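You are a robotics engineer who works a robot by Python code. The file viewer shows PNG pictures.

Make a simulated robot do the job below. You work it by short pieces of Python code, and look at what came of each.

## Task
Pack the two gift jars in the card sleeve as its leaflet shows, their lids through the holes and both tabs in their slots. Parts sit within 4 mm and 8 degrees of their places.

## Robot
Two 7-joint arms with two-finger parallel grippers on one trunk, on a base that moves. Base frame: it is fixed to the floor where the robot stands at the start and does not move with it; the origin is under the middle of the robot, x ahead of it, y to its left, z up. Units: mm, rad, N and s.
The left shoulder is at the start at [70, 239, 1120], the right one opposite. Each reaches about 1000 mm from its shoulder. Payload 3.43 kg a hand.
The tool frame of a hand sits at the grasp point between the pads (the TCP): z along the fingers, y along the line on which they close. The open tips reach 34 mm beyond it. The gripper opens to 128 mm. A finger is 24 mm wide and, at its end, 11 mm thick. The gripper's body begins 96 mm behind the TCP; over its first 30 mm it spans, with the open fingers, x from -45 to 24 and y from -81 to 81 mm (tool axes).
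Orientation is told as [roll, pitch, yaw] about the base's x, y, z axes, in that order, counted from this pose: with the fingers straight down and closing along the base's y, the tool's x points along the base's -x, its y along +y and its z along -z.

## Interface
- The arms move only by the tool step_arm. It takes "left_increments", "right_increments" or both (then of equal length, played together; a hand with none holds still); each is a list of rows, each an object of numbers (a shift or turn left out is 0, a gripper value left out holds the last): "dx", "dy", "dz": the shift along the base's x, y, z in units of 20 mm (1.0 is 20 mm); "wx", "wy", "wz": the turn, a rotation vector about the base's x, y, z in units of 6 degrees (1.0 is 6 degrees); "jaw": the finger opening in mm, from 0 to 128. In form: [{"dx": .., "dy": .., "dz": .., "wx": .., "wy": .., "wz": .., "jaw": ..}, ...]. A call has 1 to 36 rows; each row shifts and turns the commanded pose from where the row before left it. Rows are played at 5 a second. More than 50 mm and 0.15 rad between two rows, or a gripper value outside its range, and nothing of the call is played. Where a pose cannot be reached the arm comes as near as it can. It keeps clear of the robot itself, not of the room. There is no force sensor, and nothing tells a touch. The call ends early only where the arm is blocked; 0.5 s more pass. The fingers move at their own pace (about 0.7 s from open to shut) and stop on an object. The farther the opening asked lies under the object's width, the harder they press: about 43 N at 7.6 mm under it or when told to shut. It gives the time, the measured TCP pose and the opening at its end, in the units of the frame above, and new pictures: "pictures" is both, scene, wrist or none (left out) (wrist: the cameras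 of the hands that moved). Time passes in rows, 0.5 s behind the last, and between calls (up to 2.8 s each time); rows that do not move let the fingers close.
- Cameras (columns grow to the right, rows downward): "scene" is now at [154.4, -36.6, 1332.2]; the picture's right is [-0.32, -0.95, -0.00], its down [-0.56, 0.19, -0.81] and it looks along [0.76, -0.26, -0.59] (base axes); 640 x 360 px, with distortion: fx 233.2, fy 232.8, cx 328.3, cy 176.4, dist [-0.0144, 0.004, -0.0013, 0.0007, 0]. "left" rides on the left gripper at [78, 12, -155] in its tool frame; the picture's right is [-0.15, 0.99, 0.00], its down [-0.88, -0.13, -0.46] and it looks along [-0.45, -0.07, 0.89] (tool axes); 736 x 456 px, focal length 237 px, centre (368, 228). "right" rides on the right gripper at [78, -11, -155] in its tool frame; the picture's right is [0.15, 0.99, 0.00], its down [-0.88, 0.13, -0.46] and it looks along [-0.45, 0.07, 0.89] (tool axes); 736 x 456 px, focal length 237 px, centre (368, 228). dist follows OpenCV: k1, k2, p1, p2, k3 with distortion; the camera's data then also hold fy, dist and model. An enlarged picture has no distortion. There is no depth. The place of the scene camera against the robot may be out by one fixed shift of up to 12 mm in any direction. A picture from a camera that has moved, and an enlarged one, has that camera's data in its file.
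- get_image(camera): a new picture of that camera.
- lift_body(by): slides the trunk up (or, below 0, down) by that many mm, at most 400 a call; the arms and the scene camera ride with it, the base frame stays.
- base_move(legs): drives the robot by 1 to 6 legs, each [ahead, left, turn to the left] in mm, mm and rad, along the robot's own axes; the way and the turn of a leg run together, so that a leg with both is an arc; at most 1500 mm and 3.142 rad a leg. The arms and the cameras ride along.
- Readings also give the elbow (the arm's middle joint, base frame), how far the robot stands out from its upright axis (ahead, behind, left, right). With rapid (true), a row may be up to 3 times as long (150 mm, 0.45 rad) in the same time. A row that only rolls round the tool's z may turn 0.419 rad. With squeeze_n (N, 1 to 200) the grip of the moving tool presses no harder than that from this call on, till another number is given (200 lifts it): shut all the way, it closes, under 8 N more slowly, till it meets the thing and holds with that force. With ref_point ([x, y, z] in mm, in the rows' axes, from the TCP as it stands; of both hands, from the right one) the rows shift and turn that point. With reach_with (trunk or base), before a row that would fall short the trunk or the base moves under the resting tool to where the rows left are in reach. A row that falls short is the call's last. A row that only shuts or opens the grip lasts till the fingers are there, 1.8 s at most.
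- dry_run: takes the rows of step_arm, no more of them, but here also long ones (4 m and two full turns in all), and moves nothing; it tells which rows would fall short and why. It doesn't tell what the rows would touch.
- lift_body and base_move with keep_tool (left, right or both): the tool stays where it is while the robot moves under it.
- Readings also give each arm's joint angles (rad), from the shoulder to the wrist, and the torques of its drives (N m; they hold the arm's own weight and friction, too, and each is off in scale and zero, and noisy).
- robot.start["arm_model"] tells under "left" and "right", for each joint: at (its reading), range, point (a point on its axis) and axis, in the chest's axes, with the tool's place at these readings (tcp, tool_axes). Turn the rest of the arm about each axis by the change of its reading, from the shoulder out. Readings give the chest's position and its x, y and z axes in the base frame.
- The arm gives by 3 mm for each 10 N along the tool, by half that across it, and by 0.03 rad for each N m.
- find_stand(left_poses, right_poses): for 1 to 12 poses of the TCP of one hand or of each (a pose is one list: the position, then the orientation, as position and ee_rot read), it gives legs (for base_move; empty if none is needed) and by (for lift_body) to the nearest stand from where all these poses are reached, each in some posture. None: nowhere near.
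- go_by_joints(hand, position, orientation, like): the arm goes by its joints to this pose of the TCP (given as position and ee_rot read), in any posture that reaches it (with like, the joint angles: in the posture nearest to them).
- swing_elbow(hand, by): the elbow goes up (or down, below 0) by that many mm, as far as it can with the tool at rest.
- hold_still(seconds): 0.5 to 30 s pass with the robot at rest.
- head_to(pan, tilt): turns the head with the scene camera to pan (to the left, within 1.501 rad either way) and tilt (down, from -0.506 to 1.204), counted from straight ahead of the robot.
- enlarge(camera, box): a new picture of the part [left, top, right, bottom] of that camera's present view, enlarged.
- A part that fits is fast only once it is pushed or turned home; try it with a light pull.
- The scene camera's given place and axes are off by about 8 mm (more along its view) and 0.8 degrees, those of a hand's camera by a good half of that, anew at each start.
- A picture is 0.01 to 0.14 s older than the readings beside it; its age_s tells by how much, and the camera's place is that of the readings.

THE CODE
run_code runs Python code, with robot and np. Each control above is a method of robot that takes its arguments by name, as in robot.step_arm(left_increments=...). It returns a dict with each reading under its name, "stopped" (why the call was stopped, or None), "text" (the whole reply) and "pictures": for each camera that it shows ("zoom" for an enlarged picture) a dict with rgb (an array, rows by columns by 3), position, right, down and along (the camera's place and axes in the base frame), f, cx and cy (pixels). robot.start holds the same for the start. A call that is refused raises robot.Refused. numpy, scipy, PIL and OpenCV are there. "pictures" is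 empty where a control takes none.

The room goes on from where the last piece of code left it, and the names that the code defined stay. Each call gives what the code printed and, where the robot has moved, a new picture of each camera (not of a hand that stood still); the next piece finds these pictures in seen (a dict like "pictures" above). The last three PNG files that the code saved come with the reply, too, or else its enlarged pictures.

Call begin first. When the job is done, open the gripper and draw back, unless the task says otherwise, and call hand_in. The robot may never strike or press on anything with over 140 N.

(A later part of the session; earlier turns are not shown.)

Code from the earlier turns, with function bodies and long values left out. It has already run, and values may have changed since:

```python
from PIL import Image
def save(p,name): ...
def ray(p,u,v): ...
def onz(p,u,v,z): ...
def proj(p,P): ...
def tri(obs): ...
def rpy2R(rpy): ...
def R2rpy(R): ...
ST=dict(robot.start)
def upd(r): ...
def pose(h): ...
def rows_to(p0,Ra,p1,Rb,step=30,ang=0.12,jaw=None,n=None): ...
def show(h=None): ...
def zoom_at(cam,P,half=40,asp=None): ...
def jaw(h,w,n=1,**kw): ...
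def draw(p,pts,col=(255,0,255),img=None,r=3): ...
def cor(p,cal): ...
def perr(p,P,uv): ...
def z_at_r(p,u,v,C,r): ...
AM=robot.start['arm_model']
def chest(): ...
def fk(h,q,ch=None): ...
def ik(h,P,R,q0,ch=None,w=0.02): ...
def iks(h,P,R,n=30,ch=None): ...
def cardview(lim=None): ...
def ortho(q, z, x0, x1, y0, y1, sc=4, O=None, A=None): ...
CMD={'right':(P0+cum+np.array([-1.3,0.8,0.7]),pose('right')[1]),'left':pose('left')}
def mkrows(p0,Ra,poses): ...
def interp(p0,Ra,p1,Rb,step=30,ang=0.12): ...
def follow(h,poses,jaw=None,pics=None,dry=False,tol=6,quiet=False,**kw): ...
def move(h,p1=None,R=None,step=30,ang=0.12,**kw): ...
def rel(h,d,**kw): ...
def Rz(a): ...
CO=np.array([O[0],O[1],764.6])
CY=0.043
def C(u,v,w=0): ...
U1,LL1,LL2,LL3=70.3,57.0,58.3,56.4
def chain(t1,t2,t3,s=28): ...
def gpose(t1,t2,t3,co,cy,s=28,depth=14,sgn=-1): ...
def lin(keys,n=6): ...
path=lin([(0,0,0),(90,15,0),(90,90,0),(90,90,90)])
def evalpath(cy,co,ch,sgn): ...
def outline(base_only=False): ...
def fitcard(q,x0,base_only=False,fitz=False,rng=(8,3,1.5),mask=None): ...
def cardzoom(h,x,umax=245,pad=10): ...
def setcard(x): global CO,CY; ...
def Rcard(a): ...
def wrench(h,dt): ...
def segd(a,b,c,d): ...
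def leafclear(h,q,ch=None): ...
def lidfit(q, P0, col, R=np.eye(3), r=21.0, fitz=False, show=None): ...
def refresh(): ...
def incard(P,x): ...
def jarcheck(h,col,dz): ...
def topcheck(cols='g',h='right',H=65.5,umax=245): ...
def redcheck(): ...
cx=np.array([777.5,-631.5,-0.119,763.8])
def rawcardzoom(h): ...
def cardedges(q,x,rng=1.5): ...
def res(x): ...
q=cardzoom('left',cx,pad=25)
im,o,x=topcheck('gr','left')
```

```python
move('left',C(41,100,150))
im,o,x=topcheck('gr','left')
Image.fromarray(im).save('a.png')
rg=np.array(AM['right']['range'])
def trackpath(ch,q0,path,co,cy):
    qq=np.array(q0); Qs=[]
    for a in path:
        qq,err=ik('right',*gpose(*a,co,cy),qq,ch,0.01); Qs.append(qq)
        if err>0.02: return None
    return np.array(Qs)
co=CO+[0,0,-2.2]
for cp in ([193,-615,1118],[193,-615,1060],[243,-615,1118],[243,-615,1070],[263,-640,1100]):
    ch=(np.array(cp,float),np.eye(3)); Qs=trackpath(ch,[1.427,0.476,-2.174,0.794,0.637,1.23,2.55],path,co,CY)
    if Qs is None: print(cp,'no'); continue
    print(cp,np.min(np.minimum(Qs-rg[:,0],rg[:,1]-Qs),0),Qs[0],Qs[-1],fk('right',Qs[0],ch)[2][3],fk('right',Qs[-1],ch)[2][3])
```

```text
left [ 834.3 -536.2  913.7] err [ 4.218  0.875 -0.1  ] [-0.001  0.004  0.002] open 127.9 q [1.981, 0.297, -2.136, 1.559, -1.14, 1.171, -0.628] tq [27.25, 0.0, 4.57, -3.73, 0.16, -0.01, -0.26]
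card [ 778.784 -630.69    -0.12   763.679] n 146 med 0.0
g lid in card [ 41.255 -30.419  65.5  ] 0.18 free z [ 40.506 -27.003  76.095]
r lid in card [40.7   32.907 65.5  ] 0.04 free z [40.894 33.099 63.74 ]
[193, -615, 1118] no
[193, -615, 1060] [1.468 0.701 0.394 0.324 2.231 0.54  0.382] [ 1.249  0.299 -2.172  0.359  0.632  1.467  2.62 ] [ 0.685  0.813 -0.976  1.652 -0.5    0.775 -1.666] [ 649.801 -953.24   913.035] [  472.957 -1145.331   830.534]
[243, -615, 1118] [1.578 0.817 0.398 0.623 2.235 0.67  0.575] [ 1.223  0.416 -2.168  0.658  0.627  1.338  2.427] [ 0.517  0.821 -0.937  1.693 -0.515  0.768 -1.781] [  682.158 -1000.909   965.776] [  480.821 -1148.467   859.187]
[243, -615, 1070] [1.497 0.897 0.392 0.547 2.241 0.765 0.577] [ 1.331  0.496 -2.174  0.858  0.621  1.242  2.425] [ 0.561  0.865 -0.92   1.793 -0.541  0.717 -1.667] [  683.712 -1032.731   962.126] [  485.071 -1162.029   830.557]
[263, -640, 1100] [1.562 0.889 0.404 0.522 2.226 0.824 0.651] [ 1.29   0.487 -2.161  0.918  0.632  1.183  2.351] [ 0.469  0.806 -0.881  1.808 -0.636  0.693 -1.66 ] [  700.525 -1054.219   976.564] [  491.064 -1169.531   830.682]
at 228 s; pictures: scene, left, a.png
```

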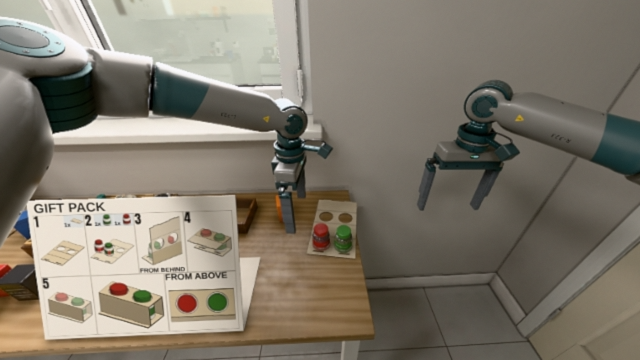

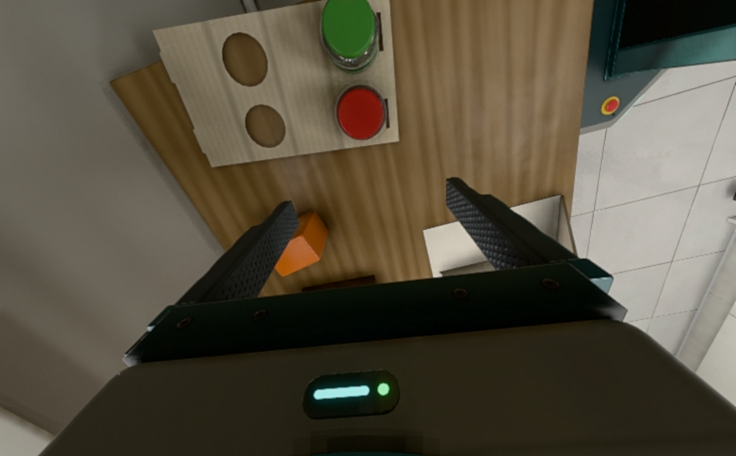

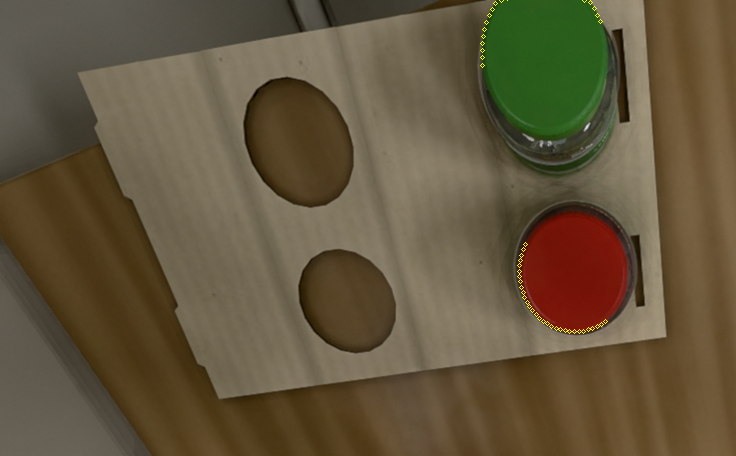

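```python
move('left',[770,-540,1120])
move('right',[720,-1020,1000])
r=upd(robot.base_move(legs=[[58,0,0]])); print(r['stopped'],ST['robot x, y, heading'])
r=upd(robot.lift_body(by=-40)); print(r['stopped'],ST['chest position']); show()
refresh()
CMD['left']=pose('left'); CMD['right']=pose('right')
Pg,Rg=gpose(0,0,0,co,CY)
Ppre=np.array([830,-1000,900.])
q,e=ik('right',Ppre,Rg,np.array([1.33,0.9,-2.1,1.3,0.62,1.24,2.43])); print(q,e,fk('right',q)[2])
```

```text
left [ 770.1 -540.4 1121.1] err [ 0.1 -0.4  1.1] [0.001 0.003 0.002] open 127.9 q [2.285, 0.344, -1.998, 1.597, -0.904, 1.442, -0.627] tq [22.04, -1.98, 4.73, -5.0, 0.02, -0.01, -0.15]
right [  721.  -1018.5   999.1] err [ 1.   1.5 -0.9] [ 0.007  0.001 -0.003] open 127.9 q [1.705, 1.14, -1.419, 1.913, -1.422, 1.805, -2.34] tq [23.07, -2.96, 5.59, 0.02, 0.0, 0.01, 0.0]
None [248.1, -616.7, 0.0]
None [249.9, -614.6, 1082.5]
left [828.9, -541.5, 1082.4] [0.003, -0.001, 1.453] open 127.9 q [2.286, 0.344, -1.998, 1.595, -0.902, 1.445, -0.628] elb [636.7, -255.5, 1343.2]
right [777.7, -1018.1, 961.8] [0.007, -0.001, -0.003] open 127.9 q [1.705, 1.14, -1.414, 1.915, -1.421, 1.806, -2.339] elb [523.3, -1229.7, 1113.6]
[ 1.602  1.167 -2.169  1.331  0.288  1.373  2.582] 0.00010604854749493288 [array([ 316.468, -775.775, 1082.939]), array([ 316.536, -851.975, 1082.976]), array([ 366.961, -970.18 , 1084.58 ]), array([  510.171, -1235.34 ,  1070.741]), array([  607.936, -1256.528,  1019.183]), array([  802.092, -1234.347,   900.027]), array([  808.583, -1179.73 ,   899.983])]
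at 236 s; pictures: scene, right, left
```

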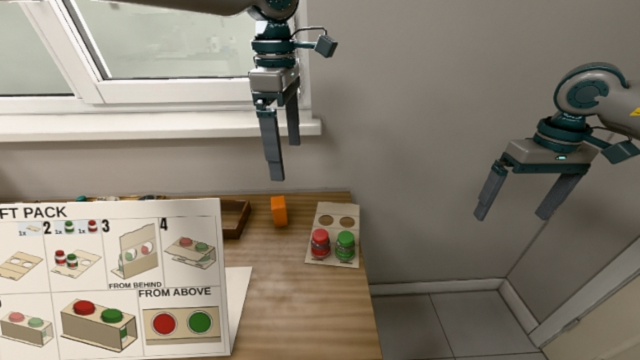

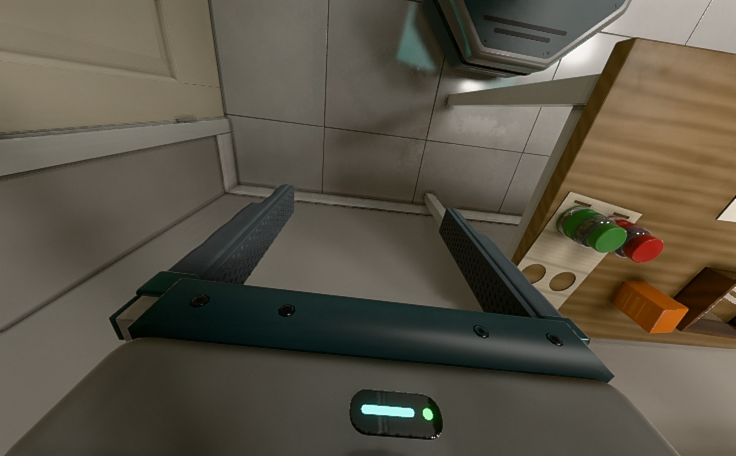

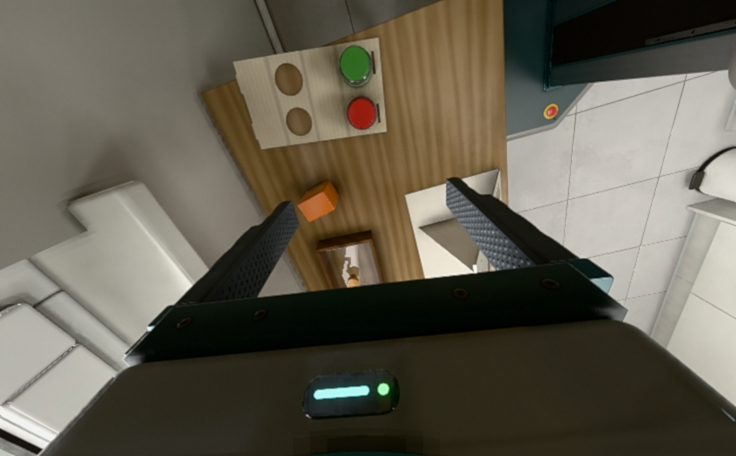

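```python
q,e=ik('right',Ppre,Rg,np.array([1.33,1.1,-1.8,1.3,0.1,1.24,2.6])); print(q)
r=upd(robot.go_by_joints(hand='right',position=[float(a) for a in Ppre],orientation=[float(a) for a in R2rpy(Rg)],like=[1.602,1.167,-2.169,1.331,0.288,1.373,2.582])); print(r['stopped']); show('right')
CMD['right']=(Ppre.copy(),Rg)
move('right',[930,-860,850],R=Rg,jaw=30)
refresh()
q=cardzoom('left',cx,pad=15); xl=fitcard(q,cx,fitz=True,rng=(10,5,2.5,1.5))
q=cardzoom('right',cx,pad=15); save(q,'a.png')
xr=fitcard(q,cx,fitz=True,rng=(10,5,2.5,1.5))
```

```text
[ 1.364  1.207 -1.798  1.331  0.132  1.347  2.704]
None
right [830.1, -1000.4, 898.8] [1.573, -0.001, -0.121] open 127.9 q [1.536, 1.192, -2.061, 1.353, 0.237, 1.347, 2.609] elb [502.2, -1239.8, 1065.2]
right [ 929.4 -859.7  851.2] err [-0.6  0.3  1.2] [ 0.001  0.003 -0.003] open 91.4 q [1.426, 0.859, -2.014, 1.206, 0.368, 1.185, 2.543] tq [32.71, 0.06, 4.74, -0.4, 0.89, 0.89, -0.03]
card [ 779.133 -632.422   -0.119  762.942] n 168 med 0.08
card [ 787.35  -632.436   -0.068  761.184] n 92 med 0.46
at 248 s; pictures: scene, right, a.png
```

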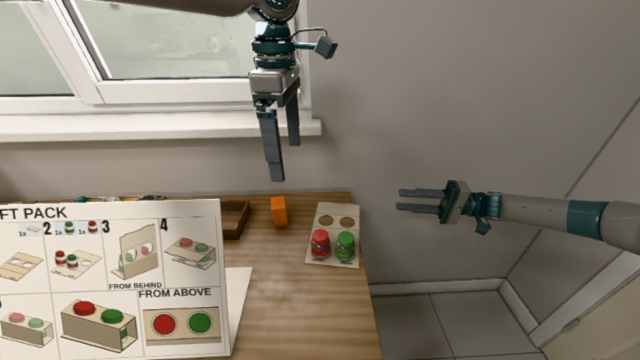

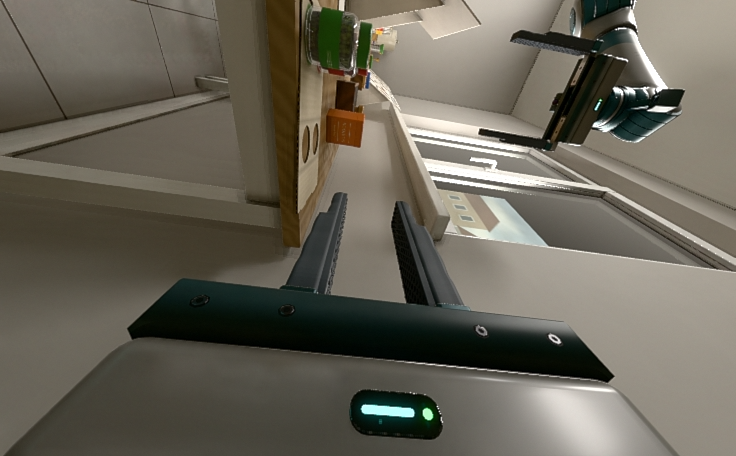

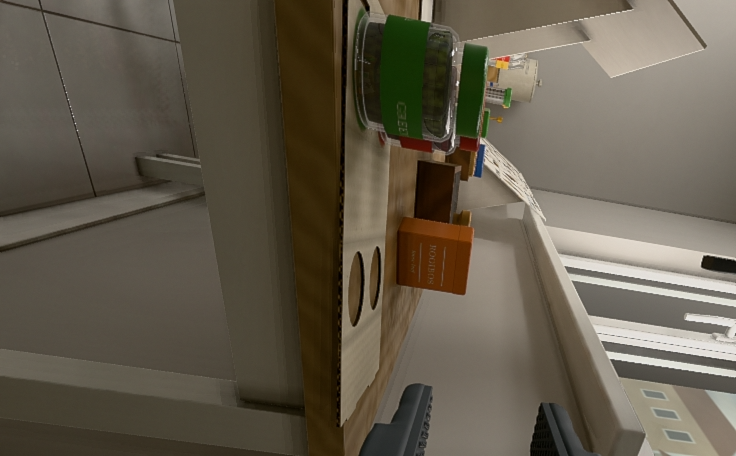

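```python
cx=np.array([778.3,-632.6,-0.119,763.3]); setcard(cx); co=CO+[0,0,-1.5]
move('right',*gpose(0,0,0,co+[0,0,20],CY,depth=-40),step=20)
move('right',*gpose(0,0,0,co,CY,depth=-12),step=10)
refresh()
def rot(im): return np.ascontiguousarray(np.rot90(im))
p,z=zoom_at('right',C(214,-70,0),45); zr=cor(z,'right')
im=draw(zr,[C(u,-70,w) for u in (185.6,202,214,226,242) for w in (0,-3)],(0,255,255))
q=cardzoom('left',cx,pad=15)
Image.fromarray(np.vstack([im,q['rgb']])).save('a.png')
```

```text
right [ 973.4 -801.   783.5] err [ 0.106 -0.06   1.7  ] [ 0.004  0.003 -0.   ] open 29.7 q [1.283, 0.634, -1.963, 0.916, 0.396, 1.243, 2.512] tq [36.95, 1.38, 3.88, -1.36, 1.05, 0.86, -0.13]
right [ 977.1 -771.9  761.6] err [ 0.482  1.238 -0.2  ] [0.001 0.003 0.001] open 29.7 q [1.244, 0.576, -1.948, 0.88, 0.401, 1.222, 2.492] tq [36.6, 1.19, 3.47, -0.61, 0.99, 0.98, -0.14]
at 252 s; pictures: scene, right, a.png
```

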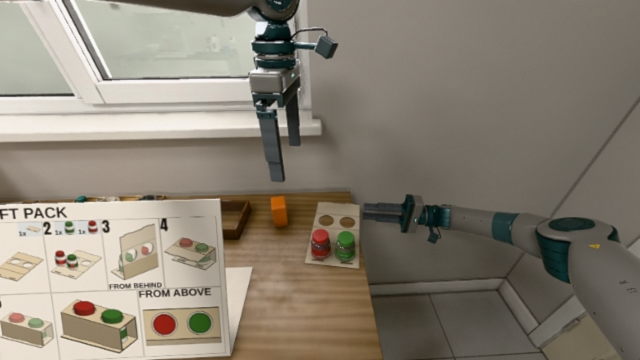

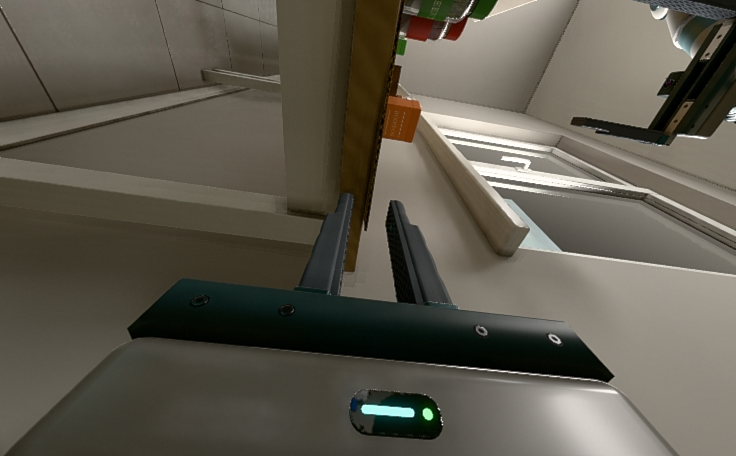

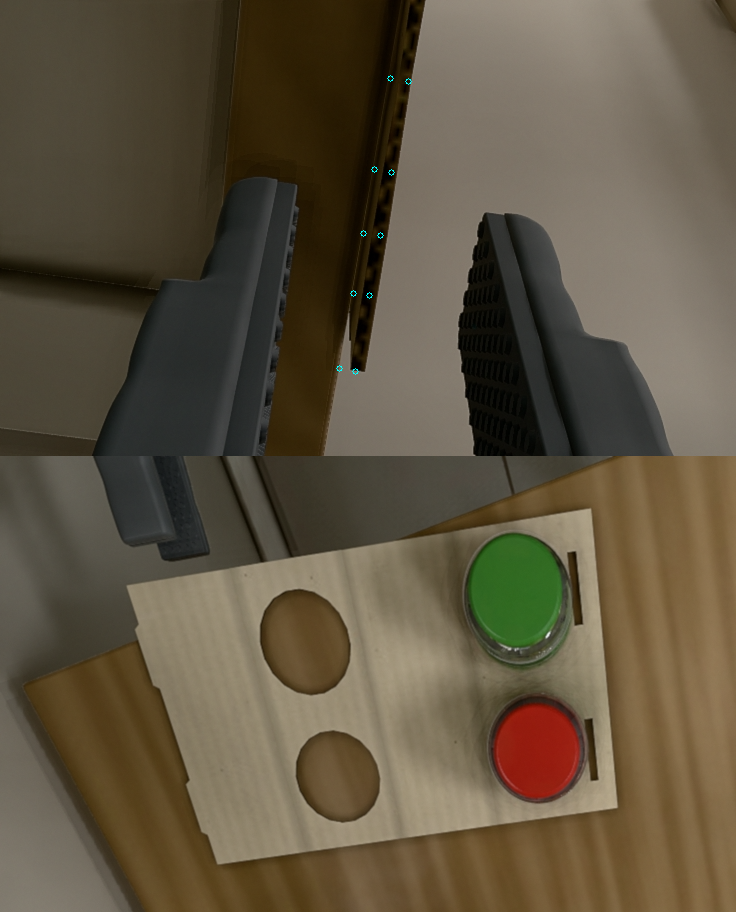

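```python
jaw('right',16)
move('right',*gpose(0,0,0,co+[0,0,0.5],CY,depth=12.5),step=5)
refresh()
p,z=zoom_at('right',C(214,-70,0),45); a=z['rgb']
q=cardzoom('left',cx,pad=15); fitcard(q,cx,fitz=True)
jaw('right',0,1,squeeze_n=30); refresh(); show('right')
p,z=zoom_at('right',C(214,-70,0),45)
q2=cardzoom('left',cx,pad=15); fitcard(q2,cx,fitz=True)
Image.fromarray(np.vstack([np.hstack([a,q['rgb']]),np.hstack([z['rgb'],q2['rgb']])])).save('a.png')
```

```text
right opening 17.9
right [ 979.6 -748.8  762.5] err [0.073 0.011 0.2  ] [0.005 0.004 0.001] open 15.9 q [1.25, 0.546, -1.963, 0.892, 0.429, 1.187, 2.478] tq [37.72, 1.14, 3.28, -0.17, 0.94, 0.76, -0.12]
card [ 779.056 -632.417   -0.119  762.799] n 160 med 0.1
right opening 1.5
right [980.1, -748.6, 761.3] [1.573, 0.004, -0.117] open 1.8 q [1.251, 0.545, -1.965, 0.888, 0.426, 1.187, 2.48] elb [676.8, -1047.1, 952.7]
card [ 779.349 -632.564   -0.119  763.037] n 160 med 0.1
at 256 s; pictures: scene, right, a.png
```

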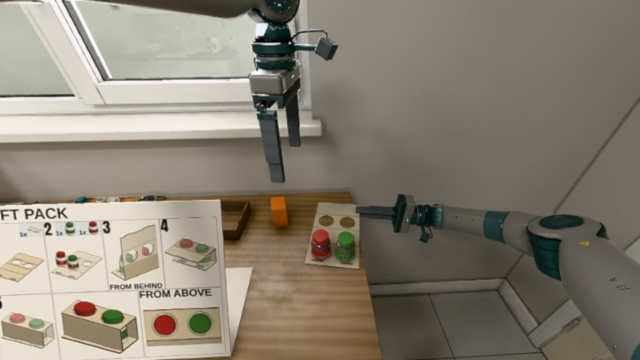

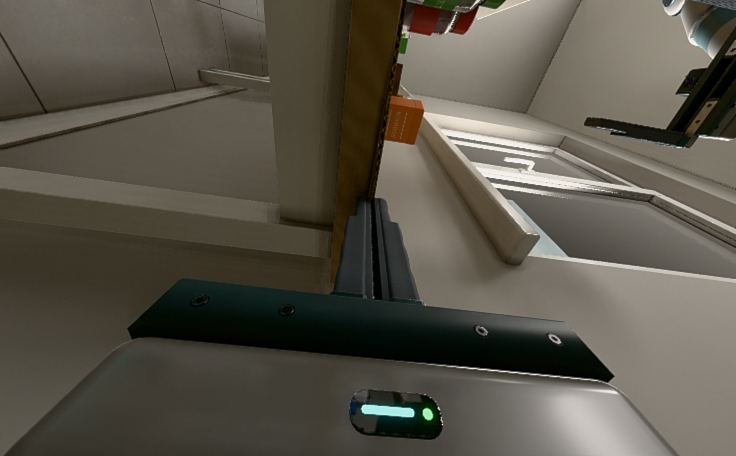

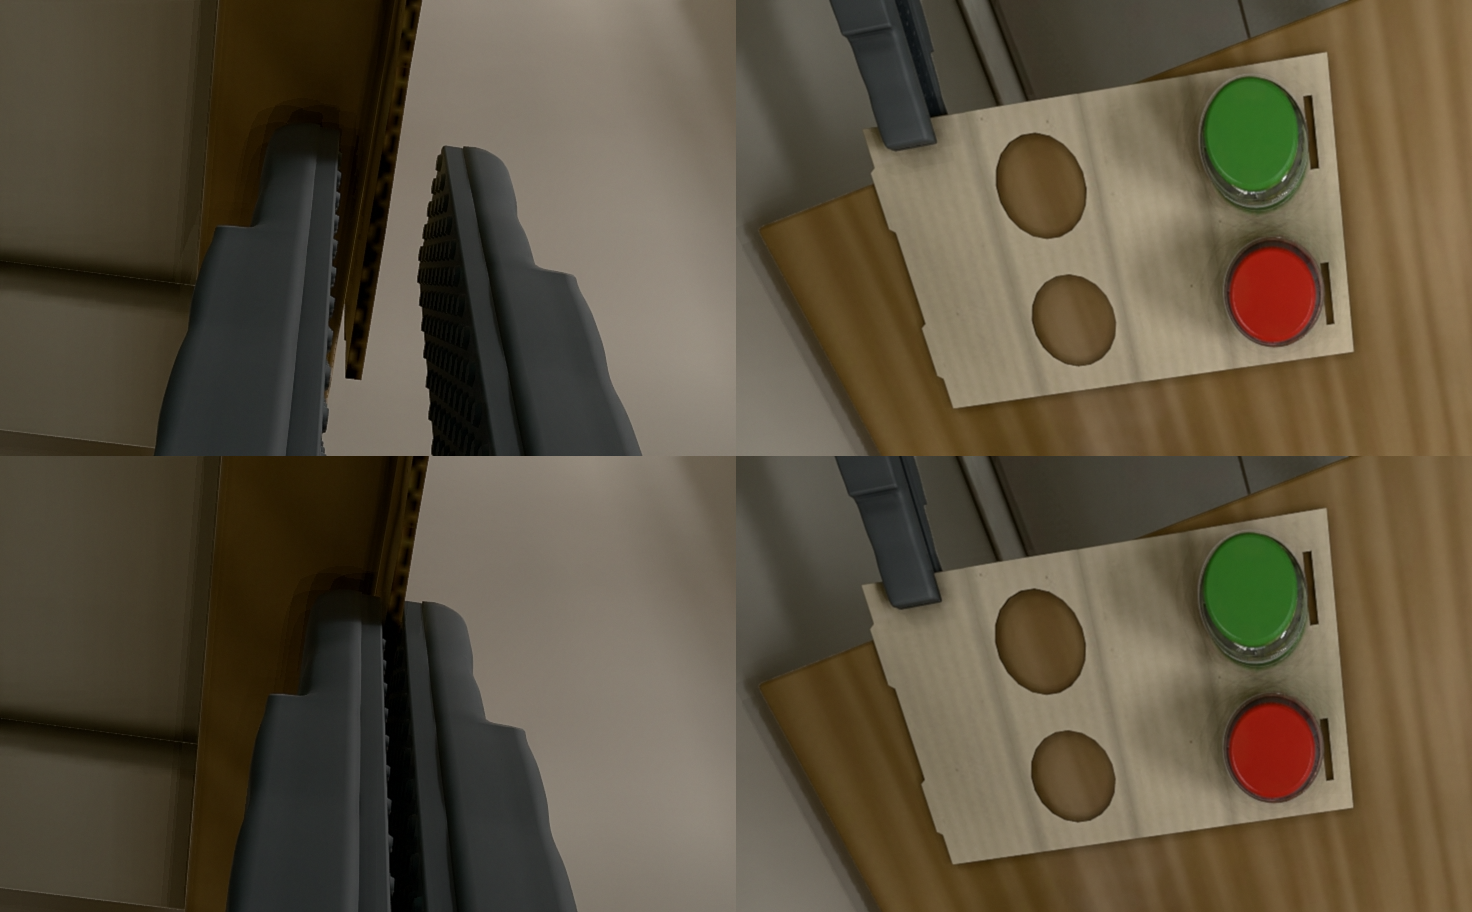

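```python
TH=2.8; GS=28.4; GD=12.5
def gp(t1,t2,t3,du=0,dw=0,dv=0):
    g,d=chain(t1,t2,t3,GS)[3:]; n=np.array([-d[1],d[0]]); g=g-n*TH/2+[du,dw]
    P=CO+Rz(CY)@np.array([g[0],-70+GD-34+dv,g[1]])
    x=-np.array([d[0],0,d[1]]); z=np.array([0,1.,0])
    return P,Rz(CY)@np.stack([x,np.cross(z,x),z],1)
print(gp(0,0,0)[0],CMD['right'][0])
ANG=np.zeros(3)
def fold(tgt,dmax=2.0,**kw):
    global ANG
    tgt=np.array(tgt,float); n=max(1,int(np.ceil(max(np.abs(tgt-ANG).max(),abs((tgt-ANG).sum())/1.5)/dmax)))
    poses=[gp(*(ANG+(tgt-ANG)*k/n)) for k in range(1,n+1)]
    ANG=tgt; return follow('right',poses,**kw)
def model_pts(t1,t2,t3,v):
    h1,h2,h3,e,d=chain(t1,t2,t3,LL3)
    return [C(a[0],v,a[1]) for a in (np.zeros(2),h1,h2,h3,e)]
def drawmodel(q,ang,im=None,vs=(-70,70)):
    im=q['rgb'].copy() if im is None else im
    for v in vs: im=draw(q,model_pts(*ang,v),(0,255,255),im,4)
    return im
def look(name='a.png'):
    refresh()
    pr=cor(robot.get_image(camera='right')['pictures']['right'],'right')
    uv=proj(pr,model_pts(*ANG,-70)[:4]); uv=np.vstack([uv,proj(pr,[C(40,-33,66)])])
    box=[int(np.clip(uv[:,0].min()-25,0,600)),int(np.clip(uv[:,1].min()-25,0,300)),int(np.clip(uv[:,0].max()+25,100,736)),int(np.clip(uv[:,1].max()+25,100,456))]
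    zr=cor(robot.enlarge(camera='right',box=box)['pictures']['zoom'],'right')
    zl=cardzoom('left',cx,umax=150,pad=35)
    ps=robot.get_image(camera='scene')['pictures']['scene']; u,v=proj(ps,C(60,0,50))[0]
    zs=robot.enlarge(camera='scene',box=[int(u-80),int(v-45),int(u+80),int(v+45)])['pictures']['zoom']
    S_=np.zeros((456,736,3),np.uint8); S_[:zs['rgb'].shape[0],:zs['rgb'].shape[1]]=zs['rgb']
    Image.fromarray(np.vstack([np.hstack([drawmodel(zr,ANG,vs=(-70,)),drawmodel(zl,ANG)]),np.hstack([pr['rgb'],S_])])).save(name)
    return zr,zl,zs
fold((12,12,0),1.5)
zr,zl,zs=look()
x=fitcard(zl,cx,base_only=True,fitz=True)
```

```text
[ 979.924 -748.859  761.9  ] [ 979.527 -748.811  762.3  ]
right [ 971.5 -748.2  809.7] err [-0.31  -0.311  0.564] [ 0.001  0.001 -0.001] open 1.8 q [1.297, 0.639, -1.873, 1.075, 0.335, 1.07, 2.124] tq [36.32, 0.75, 5.12, 1.68, 0.93, 0.9, -0.21]
card [ 778.404 -632.37    -0.122  766.112] n 66 med 0.1
at 259 s; pictures: scene, right, a.png
```

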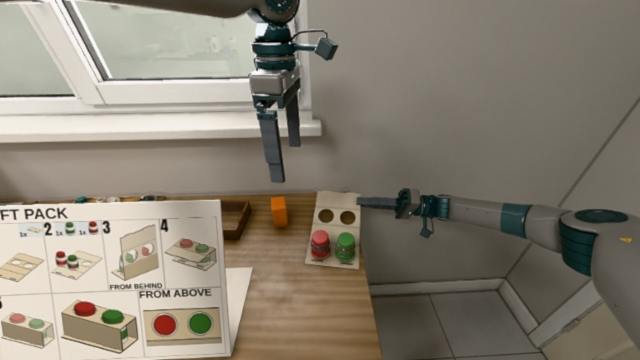

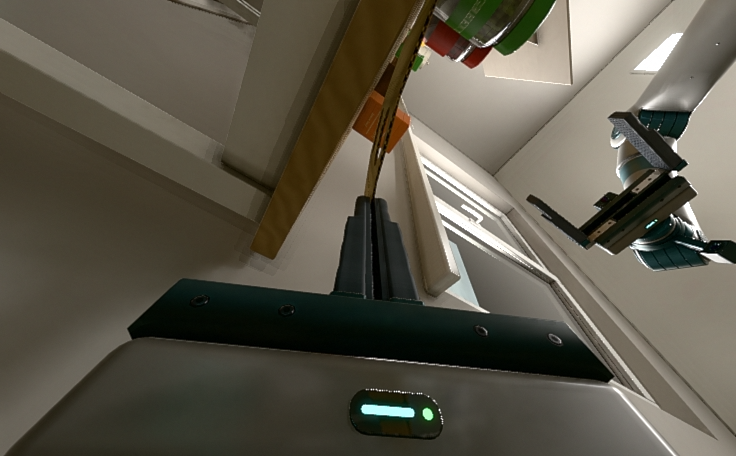

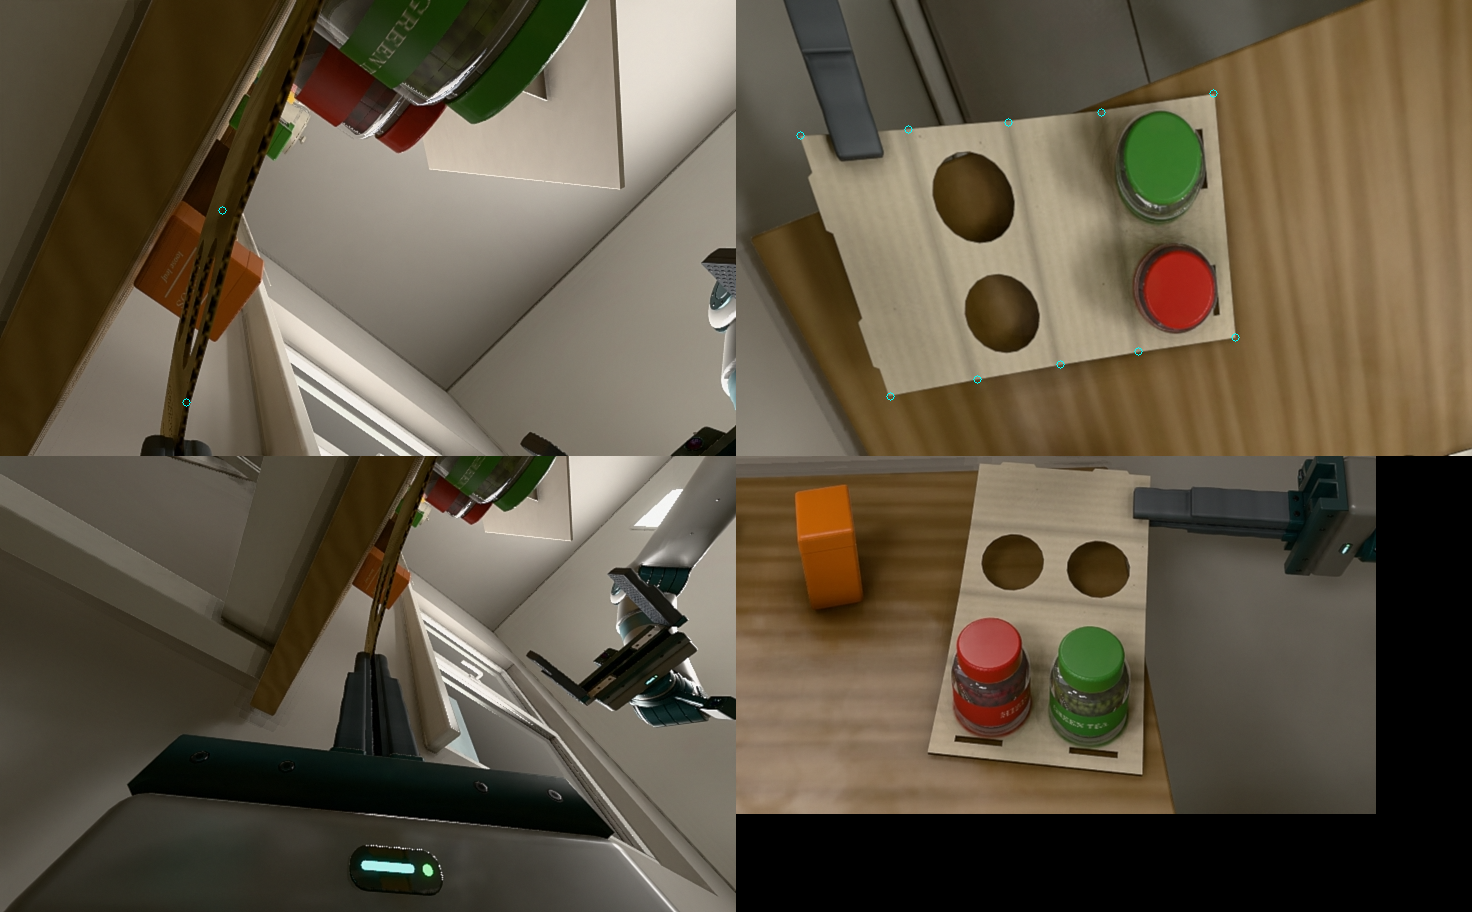

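```python
fold((0.3,0,0),1.5)
im,o,x=topcheck('gr','left'); Image.fromarray(im).save('a.png')
AL=np.radians(40)
def lpose(uc=34,wc=65.2,al=AL,vc=0):
    R=Rcard(-al)@rpy2R([0,0,CY]); return C(uc,vc,wc)-R@np.array([12,0,34.]),R
q=np.array(ST['left_joint angles'])
for P,R in interp(*CMD['left'],*lpose(34,200),step=40,ang=0.2)+[lpose(34,120),lpose()]:
    q,e=ik('left',P,R,q); print(P,q,round(e,3),fk('left',q)[2][3],leafclear('left',q))
```

```text
right [ 978.6 -748.3  761.9] err [-1.329  0.559 -0.752] [-0.001 -0.001 -0.002] open 1.8 q [1.243, 0.552, -1.937, 0.897, 0.403, 1.175, 2.478] tq [36.64, 1.35, 3.59, -0.99, 1.14, 0.91, -0.08]
card [ 779.587 -631.841   -0.122  763.172] n 160 med 0.01
g lid in card [ 40.688 -31.9    65.5  ] 0.06 free z [ 40.554 -31.236  68.894]
r lid in card [40.551 32.985 65.5  ] 0.08 free z [40.969 33.367 59.984]
[ 826.076 -550.481 1072.473] [ 2.28   0.31  -1.991  1.646 -0.989  1.412 -0.713] 0.0 [ 643.673 -270.333 1346.284] [301, 316, 175]
[ 822.753 -561.063 1063.046] [ 2.284  0.288 -1.982  1.711 -1.076  1.379 -0.788] 0.0 [ 644.016 -279.75  1349.377] [304, 313, 180]
[ 819.429 -571.644 1053.62 ] [ 2.288  0.268 -1.977  1.779 -1.168  1.343 -0.856] 0.0 [ 644.178 -288.436 1352.094] [307, 310, 185]
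[ 816.105 -582.226 1044.193] [ 2.292  0.249 -1.975  1.849 -1.266  1.305 -0.918] 0.0 [ 644.353 -296.474 1354.302] [309, 306, 191]
[ 812.782 -592.807 1034.766] [ 2.294  0.231 -1.976  1.919 -1.371  1.266 -0.974] 0.0 [ 644.744 -303.915 1355.843] [311, 301, 198]
[ 809.458 -603.389 1025.339] [ 2.294  0.215 -1.982  1.988 -1.484  1.228 -1.026] 0.0 [ 645.567 -310.757 1356.512] [312, 295, 206]
[ 806.134 -613.97  1015.913] [ 2.292  0.2   -1.991  2.055 -1.604  1.192 -1.074] 0.0 [ 647.06  -316.923 1356.055] [312, 288, 214]
[ 802.811 -624.552 1006.486] [ 2.286  0.187 -2.005  2.118 -1.733  1.16  -1.122] 0.0 [ 649.452 -322.253 1354.188] [311, 280, 221]
[ 799.487 -635.133  997.059] [ 2.276  0.176 -2.024  2.175 -1.87   1.131 -1.173] 0.0 [ 652.897 -326.517 1350.673] [308, 271, 227]
[ 799.487 -635.133  917.059] [ 2.124  0.127 -2.1    2.207 -2.08   1.173 -1.018] 0.0 [ 691.683 -346.548 1296.067] [263, 213, 220]
[ 799.487 -635.133  862.259] [ 2.014  0.094 -2.16   2.201 -2.213  1.205 -0.939] 0.0 [ 713.835 -359.64  1252.364] [226, 174, 223]
at 263 s; pictures: scene, right, a.png
```

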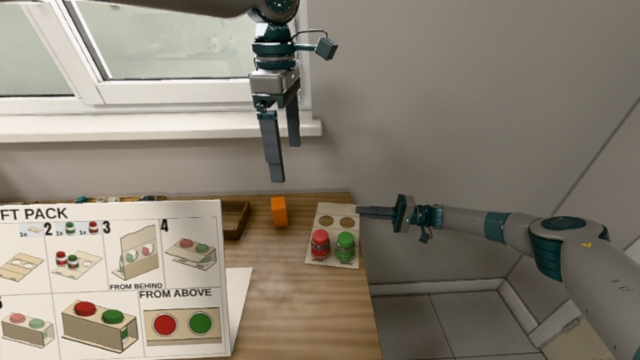

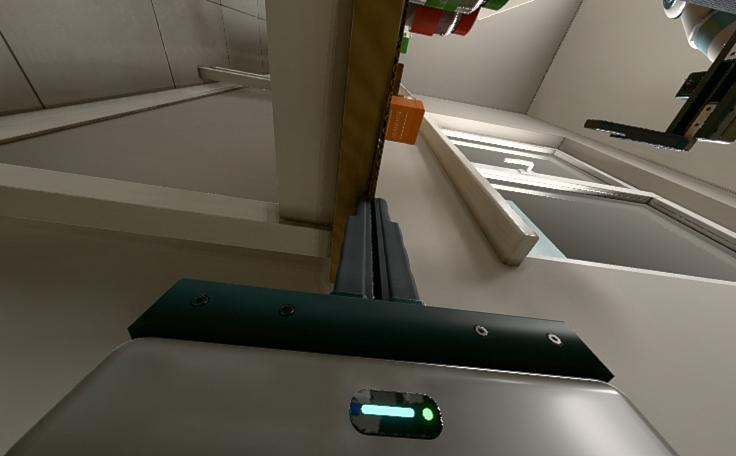

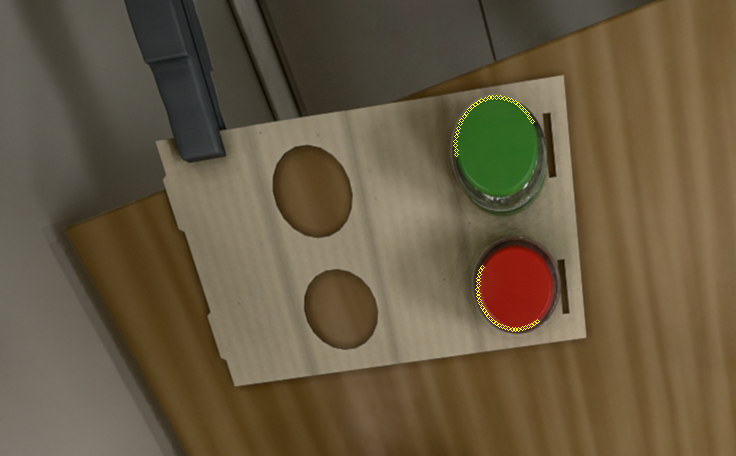

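```python
move('left',*lpose(34,200),step=25,ang=0.12,jaw=55)
print(leafclear('left',ST['left_joint angles']))
move('left',*lpose(34,110),step=20)
move('left',*lpose(34,76),step=10)
print(leafclear('left',ST['left_joint angles']))
refresh()
zl=cardzoom('left',cx,umax=150,pad=35); x=fitcard(zl,cx,base_only=True)
p,z=zoom_at('right',C(40,-33,66),70)
Image.fromarray(np.vstack([zl['rgb'],z['rgb']])).save('a.png')
```

```text
left [ 798.2 -634.2  995.8] err [-1.287  0.933 -1.259] [-0.005 -0.    -0.001] open 58.7 q [2.281, 0.182, -2.026, 2.192, -1.88, 1.127, -1.155] tq [19.56, 2.74, 4.32, -2.63, -0.45, 0.25, -0.04]
[312, 273, 225]
left [ 799.1 -635.4  906.3] err [-0.387 -0.267 -0.759] [-0.001  0.001  0.001] open 55.1 q [2.108, 0.12, -2.121, 2.22, -2.114, 1.175, -0.983] tq [21.8, 2.3, 4.21, -2.09, -0.35, 0.47, 0.04]
left [ 798.5 -634.   872.1] err [-0.987  1.133 -0.959] [-0.003  0.001  0.001] open 55.1 q [2.037, 0.105, -2.154, 2.22, -2.199, 1.203, -0.934] tq [21.15, 2.29, 5.24, -1.08, -0.45, 0.58, -0.04]
[238, 184, 220]
card [ 778.576 -630.26    -0.12   763.3  ] n 66 med 0.01
at 269 s; pictures: scene, left, a.png
```

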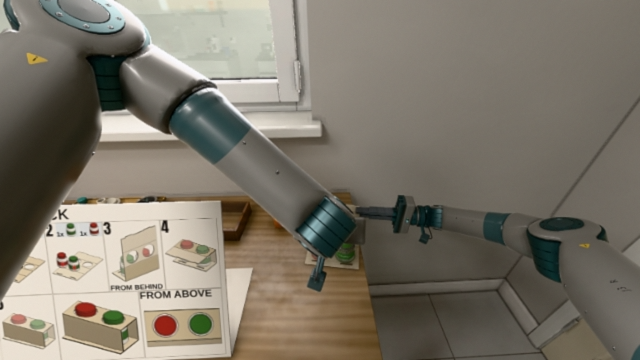

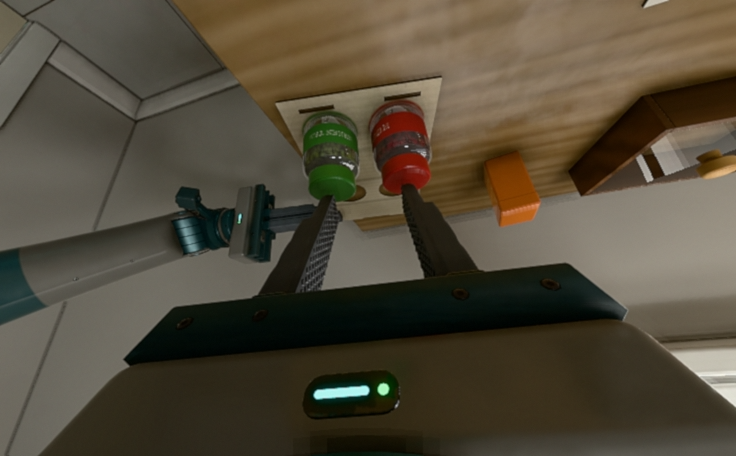

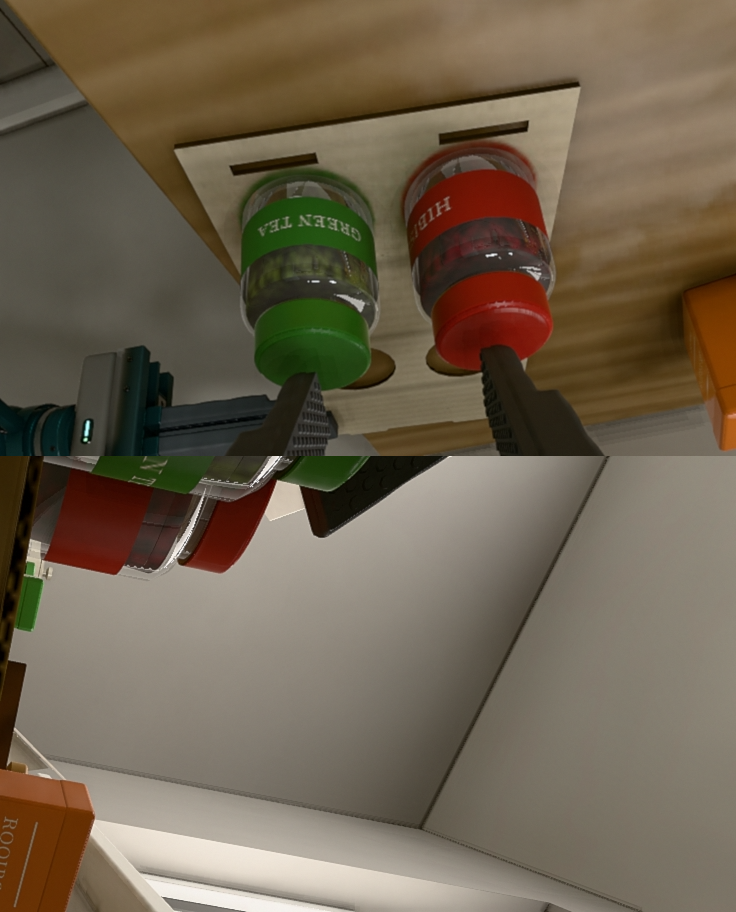

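```python
move('left',*lpose(35.5,70,vc=0.5),step=4)
tl0=np.array(ST['left_joint torques'])
for k in range(10):
    rel('left',Rz(CY)@[0.3,0,-1.0],step=4)
    if tl0[0]-ST['left_joint torques'][0]>5.5: break
refresh(); print(wrench('left',np.array(ST['left_joint torques'])-tl0), incard(pose('left')[0]+pose('left')[1]@[12,0,34],cx))
zl=cardzoom('left',cx,umax=150,pad=35); x=fitcard(zl,cx,base_only=True)
save(zl,'a.png')
```

```text
left [ 800.5 -633.8  866. ] err [-0.536  1.015 -1.059] [-0.003  0.001  0.001] open 55.1 q [2.025, 0.103, -2.161, 2.217, -2.213, 1.204, -0.93] tq [21.53, 3.13, 3.83, -1.06, -0.33, 0.48, 0.01]
left [ 801.  -633.1  864.6] err [-0.333  1.75  -1.459] [-0.003  0.001  0.001] open 55.1 q [2.023, 0.101, -2.161, 2.215, -2.215, 1.204, -0.93] tq [21.72, 3.08, 4.74, -1.32, -0.32, 0.51, -0.2]
left [ 801.  -633.1  864.1] err [-0.631  1.786 -0.959] [-0.001  0.001  0.003] open 55.1 q [2.021, 0.099, -2.161, 2.215, -2.217, 1.206, -0.929] tq [20.86, 2.16, 3.6, -0.05, -0.07, 0.29, 0.04]
left [ 800.4 -635.   864.7] err [-1.529 -0.078  0.641] [-0.001  0.     0.   ] open 55.1 q [2.019, 0.099, -2.162, 2.215, -2.218, 1.208, -0.929] tq [19.92, 2.63, 4.26, -0.6, -0.13, 0.05, -0.11]
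left [ 800.8 -635.1  864.8] err [-1.427 -0.143  1.741] [-0.001  0.     0.   ] open 55.1 q [2.019, 0.099, -2.162, 2.211, -2.218, 1.206, -0.93] tq [19.15, 3.55, 3.41, -1.56, -0.1, 0.16, -0.3]
left [ 800.9 -635.2  864.8] err [-1.625 -0.207  2.741] [-0.002  0.    -0.001] open 55.1 q [2.019, 0.101, -2.162, 2.211, -2.218, 1.204, -0.932] tq [18.16, 2.66, 2.81, -0.45, -0.01, 0.21, -0.06]
left [ 800.7 -635.1  864.7] err [-2.123 -0.071  3.641] [-0.002  0.    -0.001] open 55.1 q [2.018, 0.099, -2.162, 2.211, -2.22, 1.206, -0.93] tq [18.31, 2.97, 2.86, -1.81, 0.03, -0.34, -0.22]
left [ 800.9 -635.2  864.7] err [-2.221 -0.136  4.641] [-0.003 -0.002  0.   ] open 55.1 q [2.018, 0.101, -2.162, 2.21, -2.22, 1.204, -0.93] tq [16.69, 1.99, 2.12, -2.23, 0.06, -0.51, 0.02]
clock: 273.2
left_position: [800.7, -635.0, 864.5]
left_ee_rot: [-0.003, -0.703, -0.117]
left_opening: 55.1
left_joint angles: [2.016, 0.101, -2.162, 2.211, -2.224, 1.206, -0.93]
left_joint torques: [16.83, 2.37, 1.86, -1.59, 0.3, -0.25, -0.03]
left_elbow: [710.9, -356.0, 1255.7]
right_position: [979.5, -749.8, 763.3]
right_ee_rot: [1.572, -0.007, -0.121]
right_opening: 1.8
right_joint angles: [1.236, 0.543, -1.937, 0.876, 0.403, 1.185, 2.478]
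right_joint torques: [36.47, 0.75, 2.69, 2.32, 0.52, 1.33, -0.11]
right_elbow: [675.7, -1050.9, 952.3]
left joints allow a turn about the tool's z of: [2.443, -4.712]
trunk travel left (down, up): [-568.0, 372.0]
robot x, y, heading: [248.1, -616.7, 0.0]
stands out: [767.0, 299.0, 341.0, 513.0]
chest position: [250.8, -615.2, 1088.4]
chest axes: [[1.0, 0.0004, -0.0029], [-0.0004, 1.0, 0.001], [0.0029, -0.001, 1.0]]
head pan, tilt: [0.002, 0.6]
err [-2.719  0.1    5.441] [-0.003 -0.005  0.   ]
Traceback (most recent call last):
  File "code55", line 5, in <module>
    rel('left',Rz(CY)@[0.3,0,-1.0],step=4)
    ~~~^^^^^^^^^^^^^^^^^^^^^^^^^^^^^^^^^^^
  File "code27", line 31, in rel
    def rel(h,d,**kw): return move(h,CMD[h][0]+np.array(d,float),**kw)
                              ~~~~^^^^^^^^^^^^^^^^^^^^^^^^^^^^^^^^^^^^
  File "code27", line 30, in move
    return follow(h,interp(p0,Ra,p0 if p1 is None else p1,Ra if R is None else R,step,ang),**kw)
  File "code27", line 25, in follow
    print(r['text']); print('err',e,er); CMD[h]=pose(h); raise RuntimeError('short/stopped '+str(r['stopped']))
                                                         ^^^^^^^^^^^^^^^^^^^^^^^^^^^^^^^^^^^^^^^^^^^^^^^^^^^^^^
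RuntimeError: short/stopped None
at 273 s; pictures: scene, left
```

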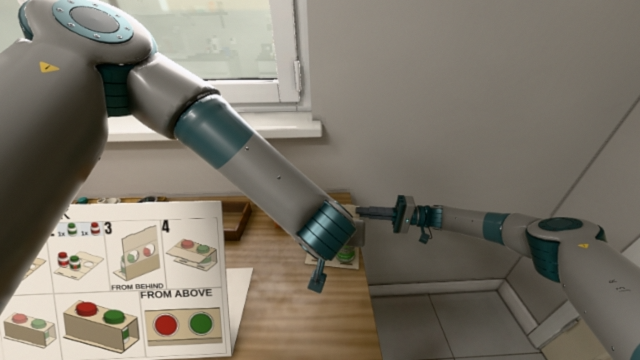

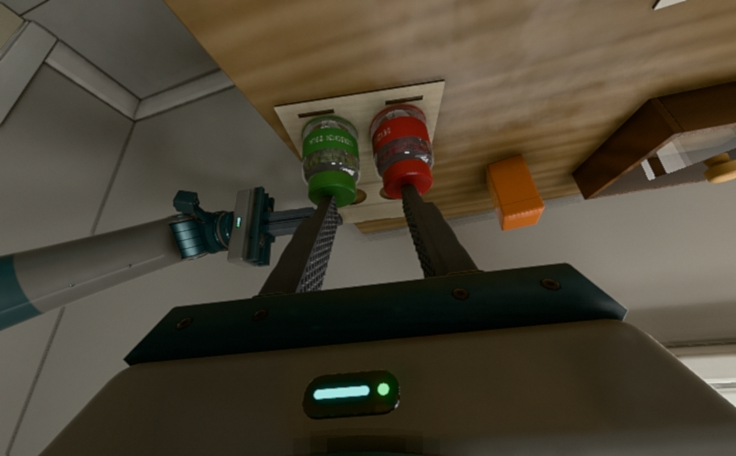

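```python
CMD['left']=(np.array([803.42,-635.1,859.06]),lpose()[1])
def avgt(h,n=4):
    return np.mean([refresh()[h+'_joint torques'] for _ in range(n)],0)
tl1=avgt('left'); print(tl1, wrench('left',tl1-tl0))
def look(name='a.png',ang=None):
    ang=ANG if ang is None else ang
    refresh()
    pr=cor(robot.get_image(camera='right')['pictures']['right'],'right')
    uv=proj(pr,model_pts(*ang,-70)[:4]); uv=np.vstack([uv,proj(pr,[C(40,-33,66)])])
    box=[int(np.clip(uv[:,0].min()-25,0,600)),int(np.clip(uv[:,1].min()-25,0,300)),int(np.clip(uv[:,0].max()+25,100,736)),int(np.clip(uv[:,1].max()+25,100,456))]
    zr=cor(robot.enlarge(camera='right',box=box)['pictures']['zoom'],'right')
    pl=cor(robot.get_image(camera='left')['pictures']['left'],'left')
    uv=proj(pl,model_pts(*ang,-70)[:4]+model_pts(*ang,70)[:4])
    box=[int(np.clip(uv[:,0].min()-15,0,600)),int(np.clip(uv[:,1].min()-15,0,300)),int(np.clip(uv[:,0].max()+15,100,736)),int(np.clip(uv[:,1].max()+15,100,456))]
    zl=cor(robot.enlarge(camera='left',box=box)['pictures']['zoom'],'left')
    Image.fromarray(np.vstack([np.hstack([drawmodel(zr,ang,vs=(-70,)),drawmodel(zl,ang)]),np.hstack([pr['rgb'],pl['rgb']])])).save(name)
    return zr,zl
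fold((15,8,4),1.5)
zr,zl=look()
x=fitcard(zl,cx,base_only=True)
```

```text
[15.535  1.955  1.333 -0.725  0.49  -0.395 -0.09 ] [-2.18   3.357 12.767 -0.44   0.279 -0.282]
right [ 971.  -747.3  812.8] err [0.049 0.486 0.322] [ 0.002 -0.001  0.004] open 1.8 q [1.281, 0.637, -1.838, 1.066, 0.3, 1.07, 2.094] tq [38.26, 2.09, 5.44, 0.77, 1.38, 0.89, -0.08]
card [ 779.444 -630.003   -0.117  763.3  ] n 66 med 0.02
at 279 s; pictures: scene, right, a.png
```

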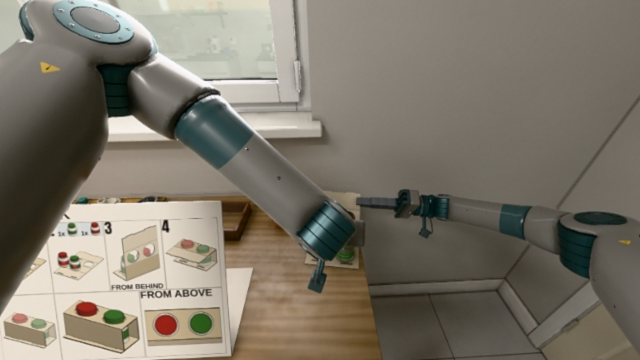

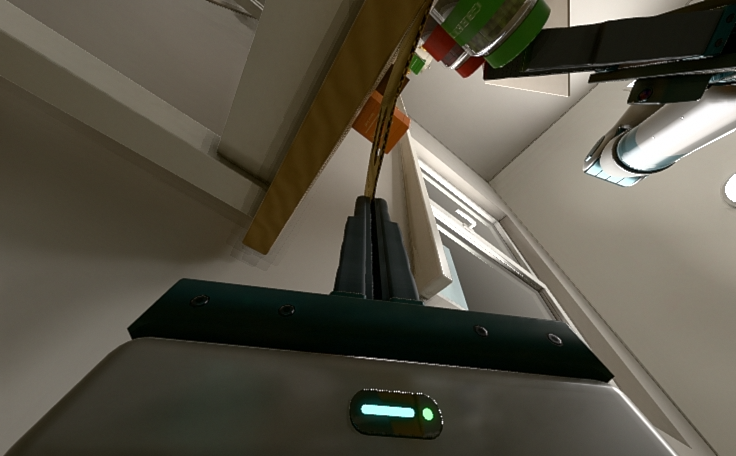

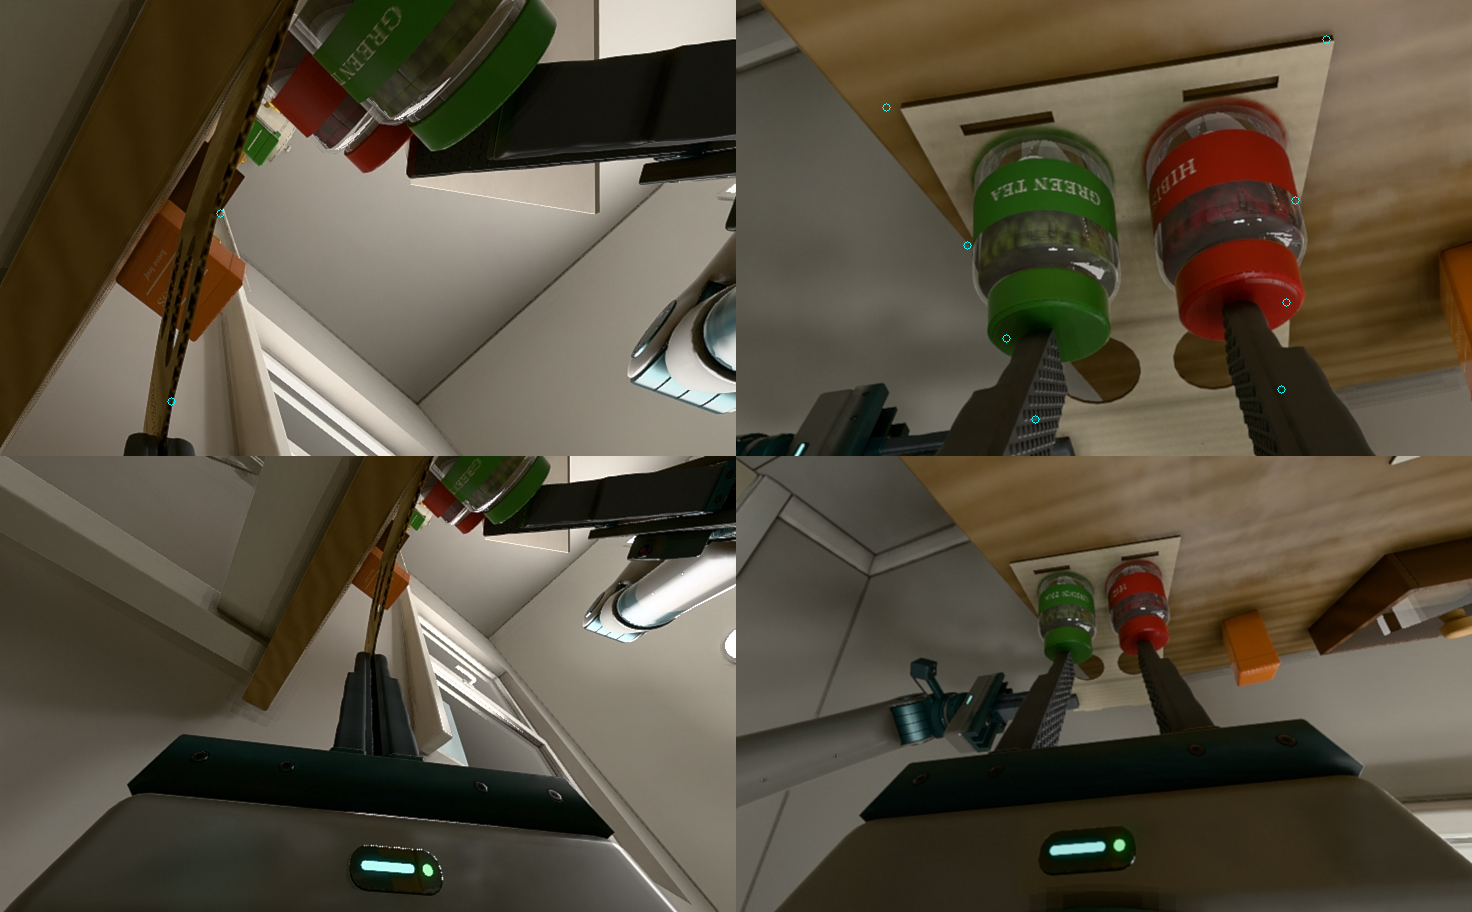

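```python
fold((25,17,6),1.5,quiet=True)
fold((45,20,6),2)
zr,zl=look()
x=fitcard(zl,cx,base_only=True); print(ST['left_position'],ST['left_joint torques'],ST['chest position'])
```

```text
right [ 912.3 -739.6  883.3] err [0.08  1.164 0.46 ] [-0.005 -0.001 -0.002] open 1.8 q [1.295, 0.838, -1.677, 1.487, 0.148, 0.813, 1.45] tq [33.37, 3.33, 6.58, 1.93, 1.48, 1.12, -0.2]
card [ 779.281 -630.848   -0.125  763.3  ] n 66 med 0.1
[802.0, -633.9, 863.6] [14.41, 1.75, 1.08, 1.19, 1.02, -0.46, -0.04] [250.0, -614.8, 1086.4]
at 284 s; pictures: scene, right, a.png
```

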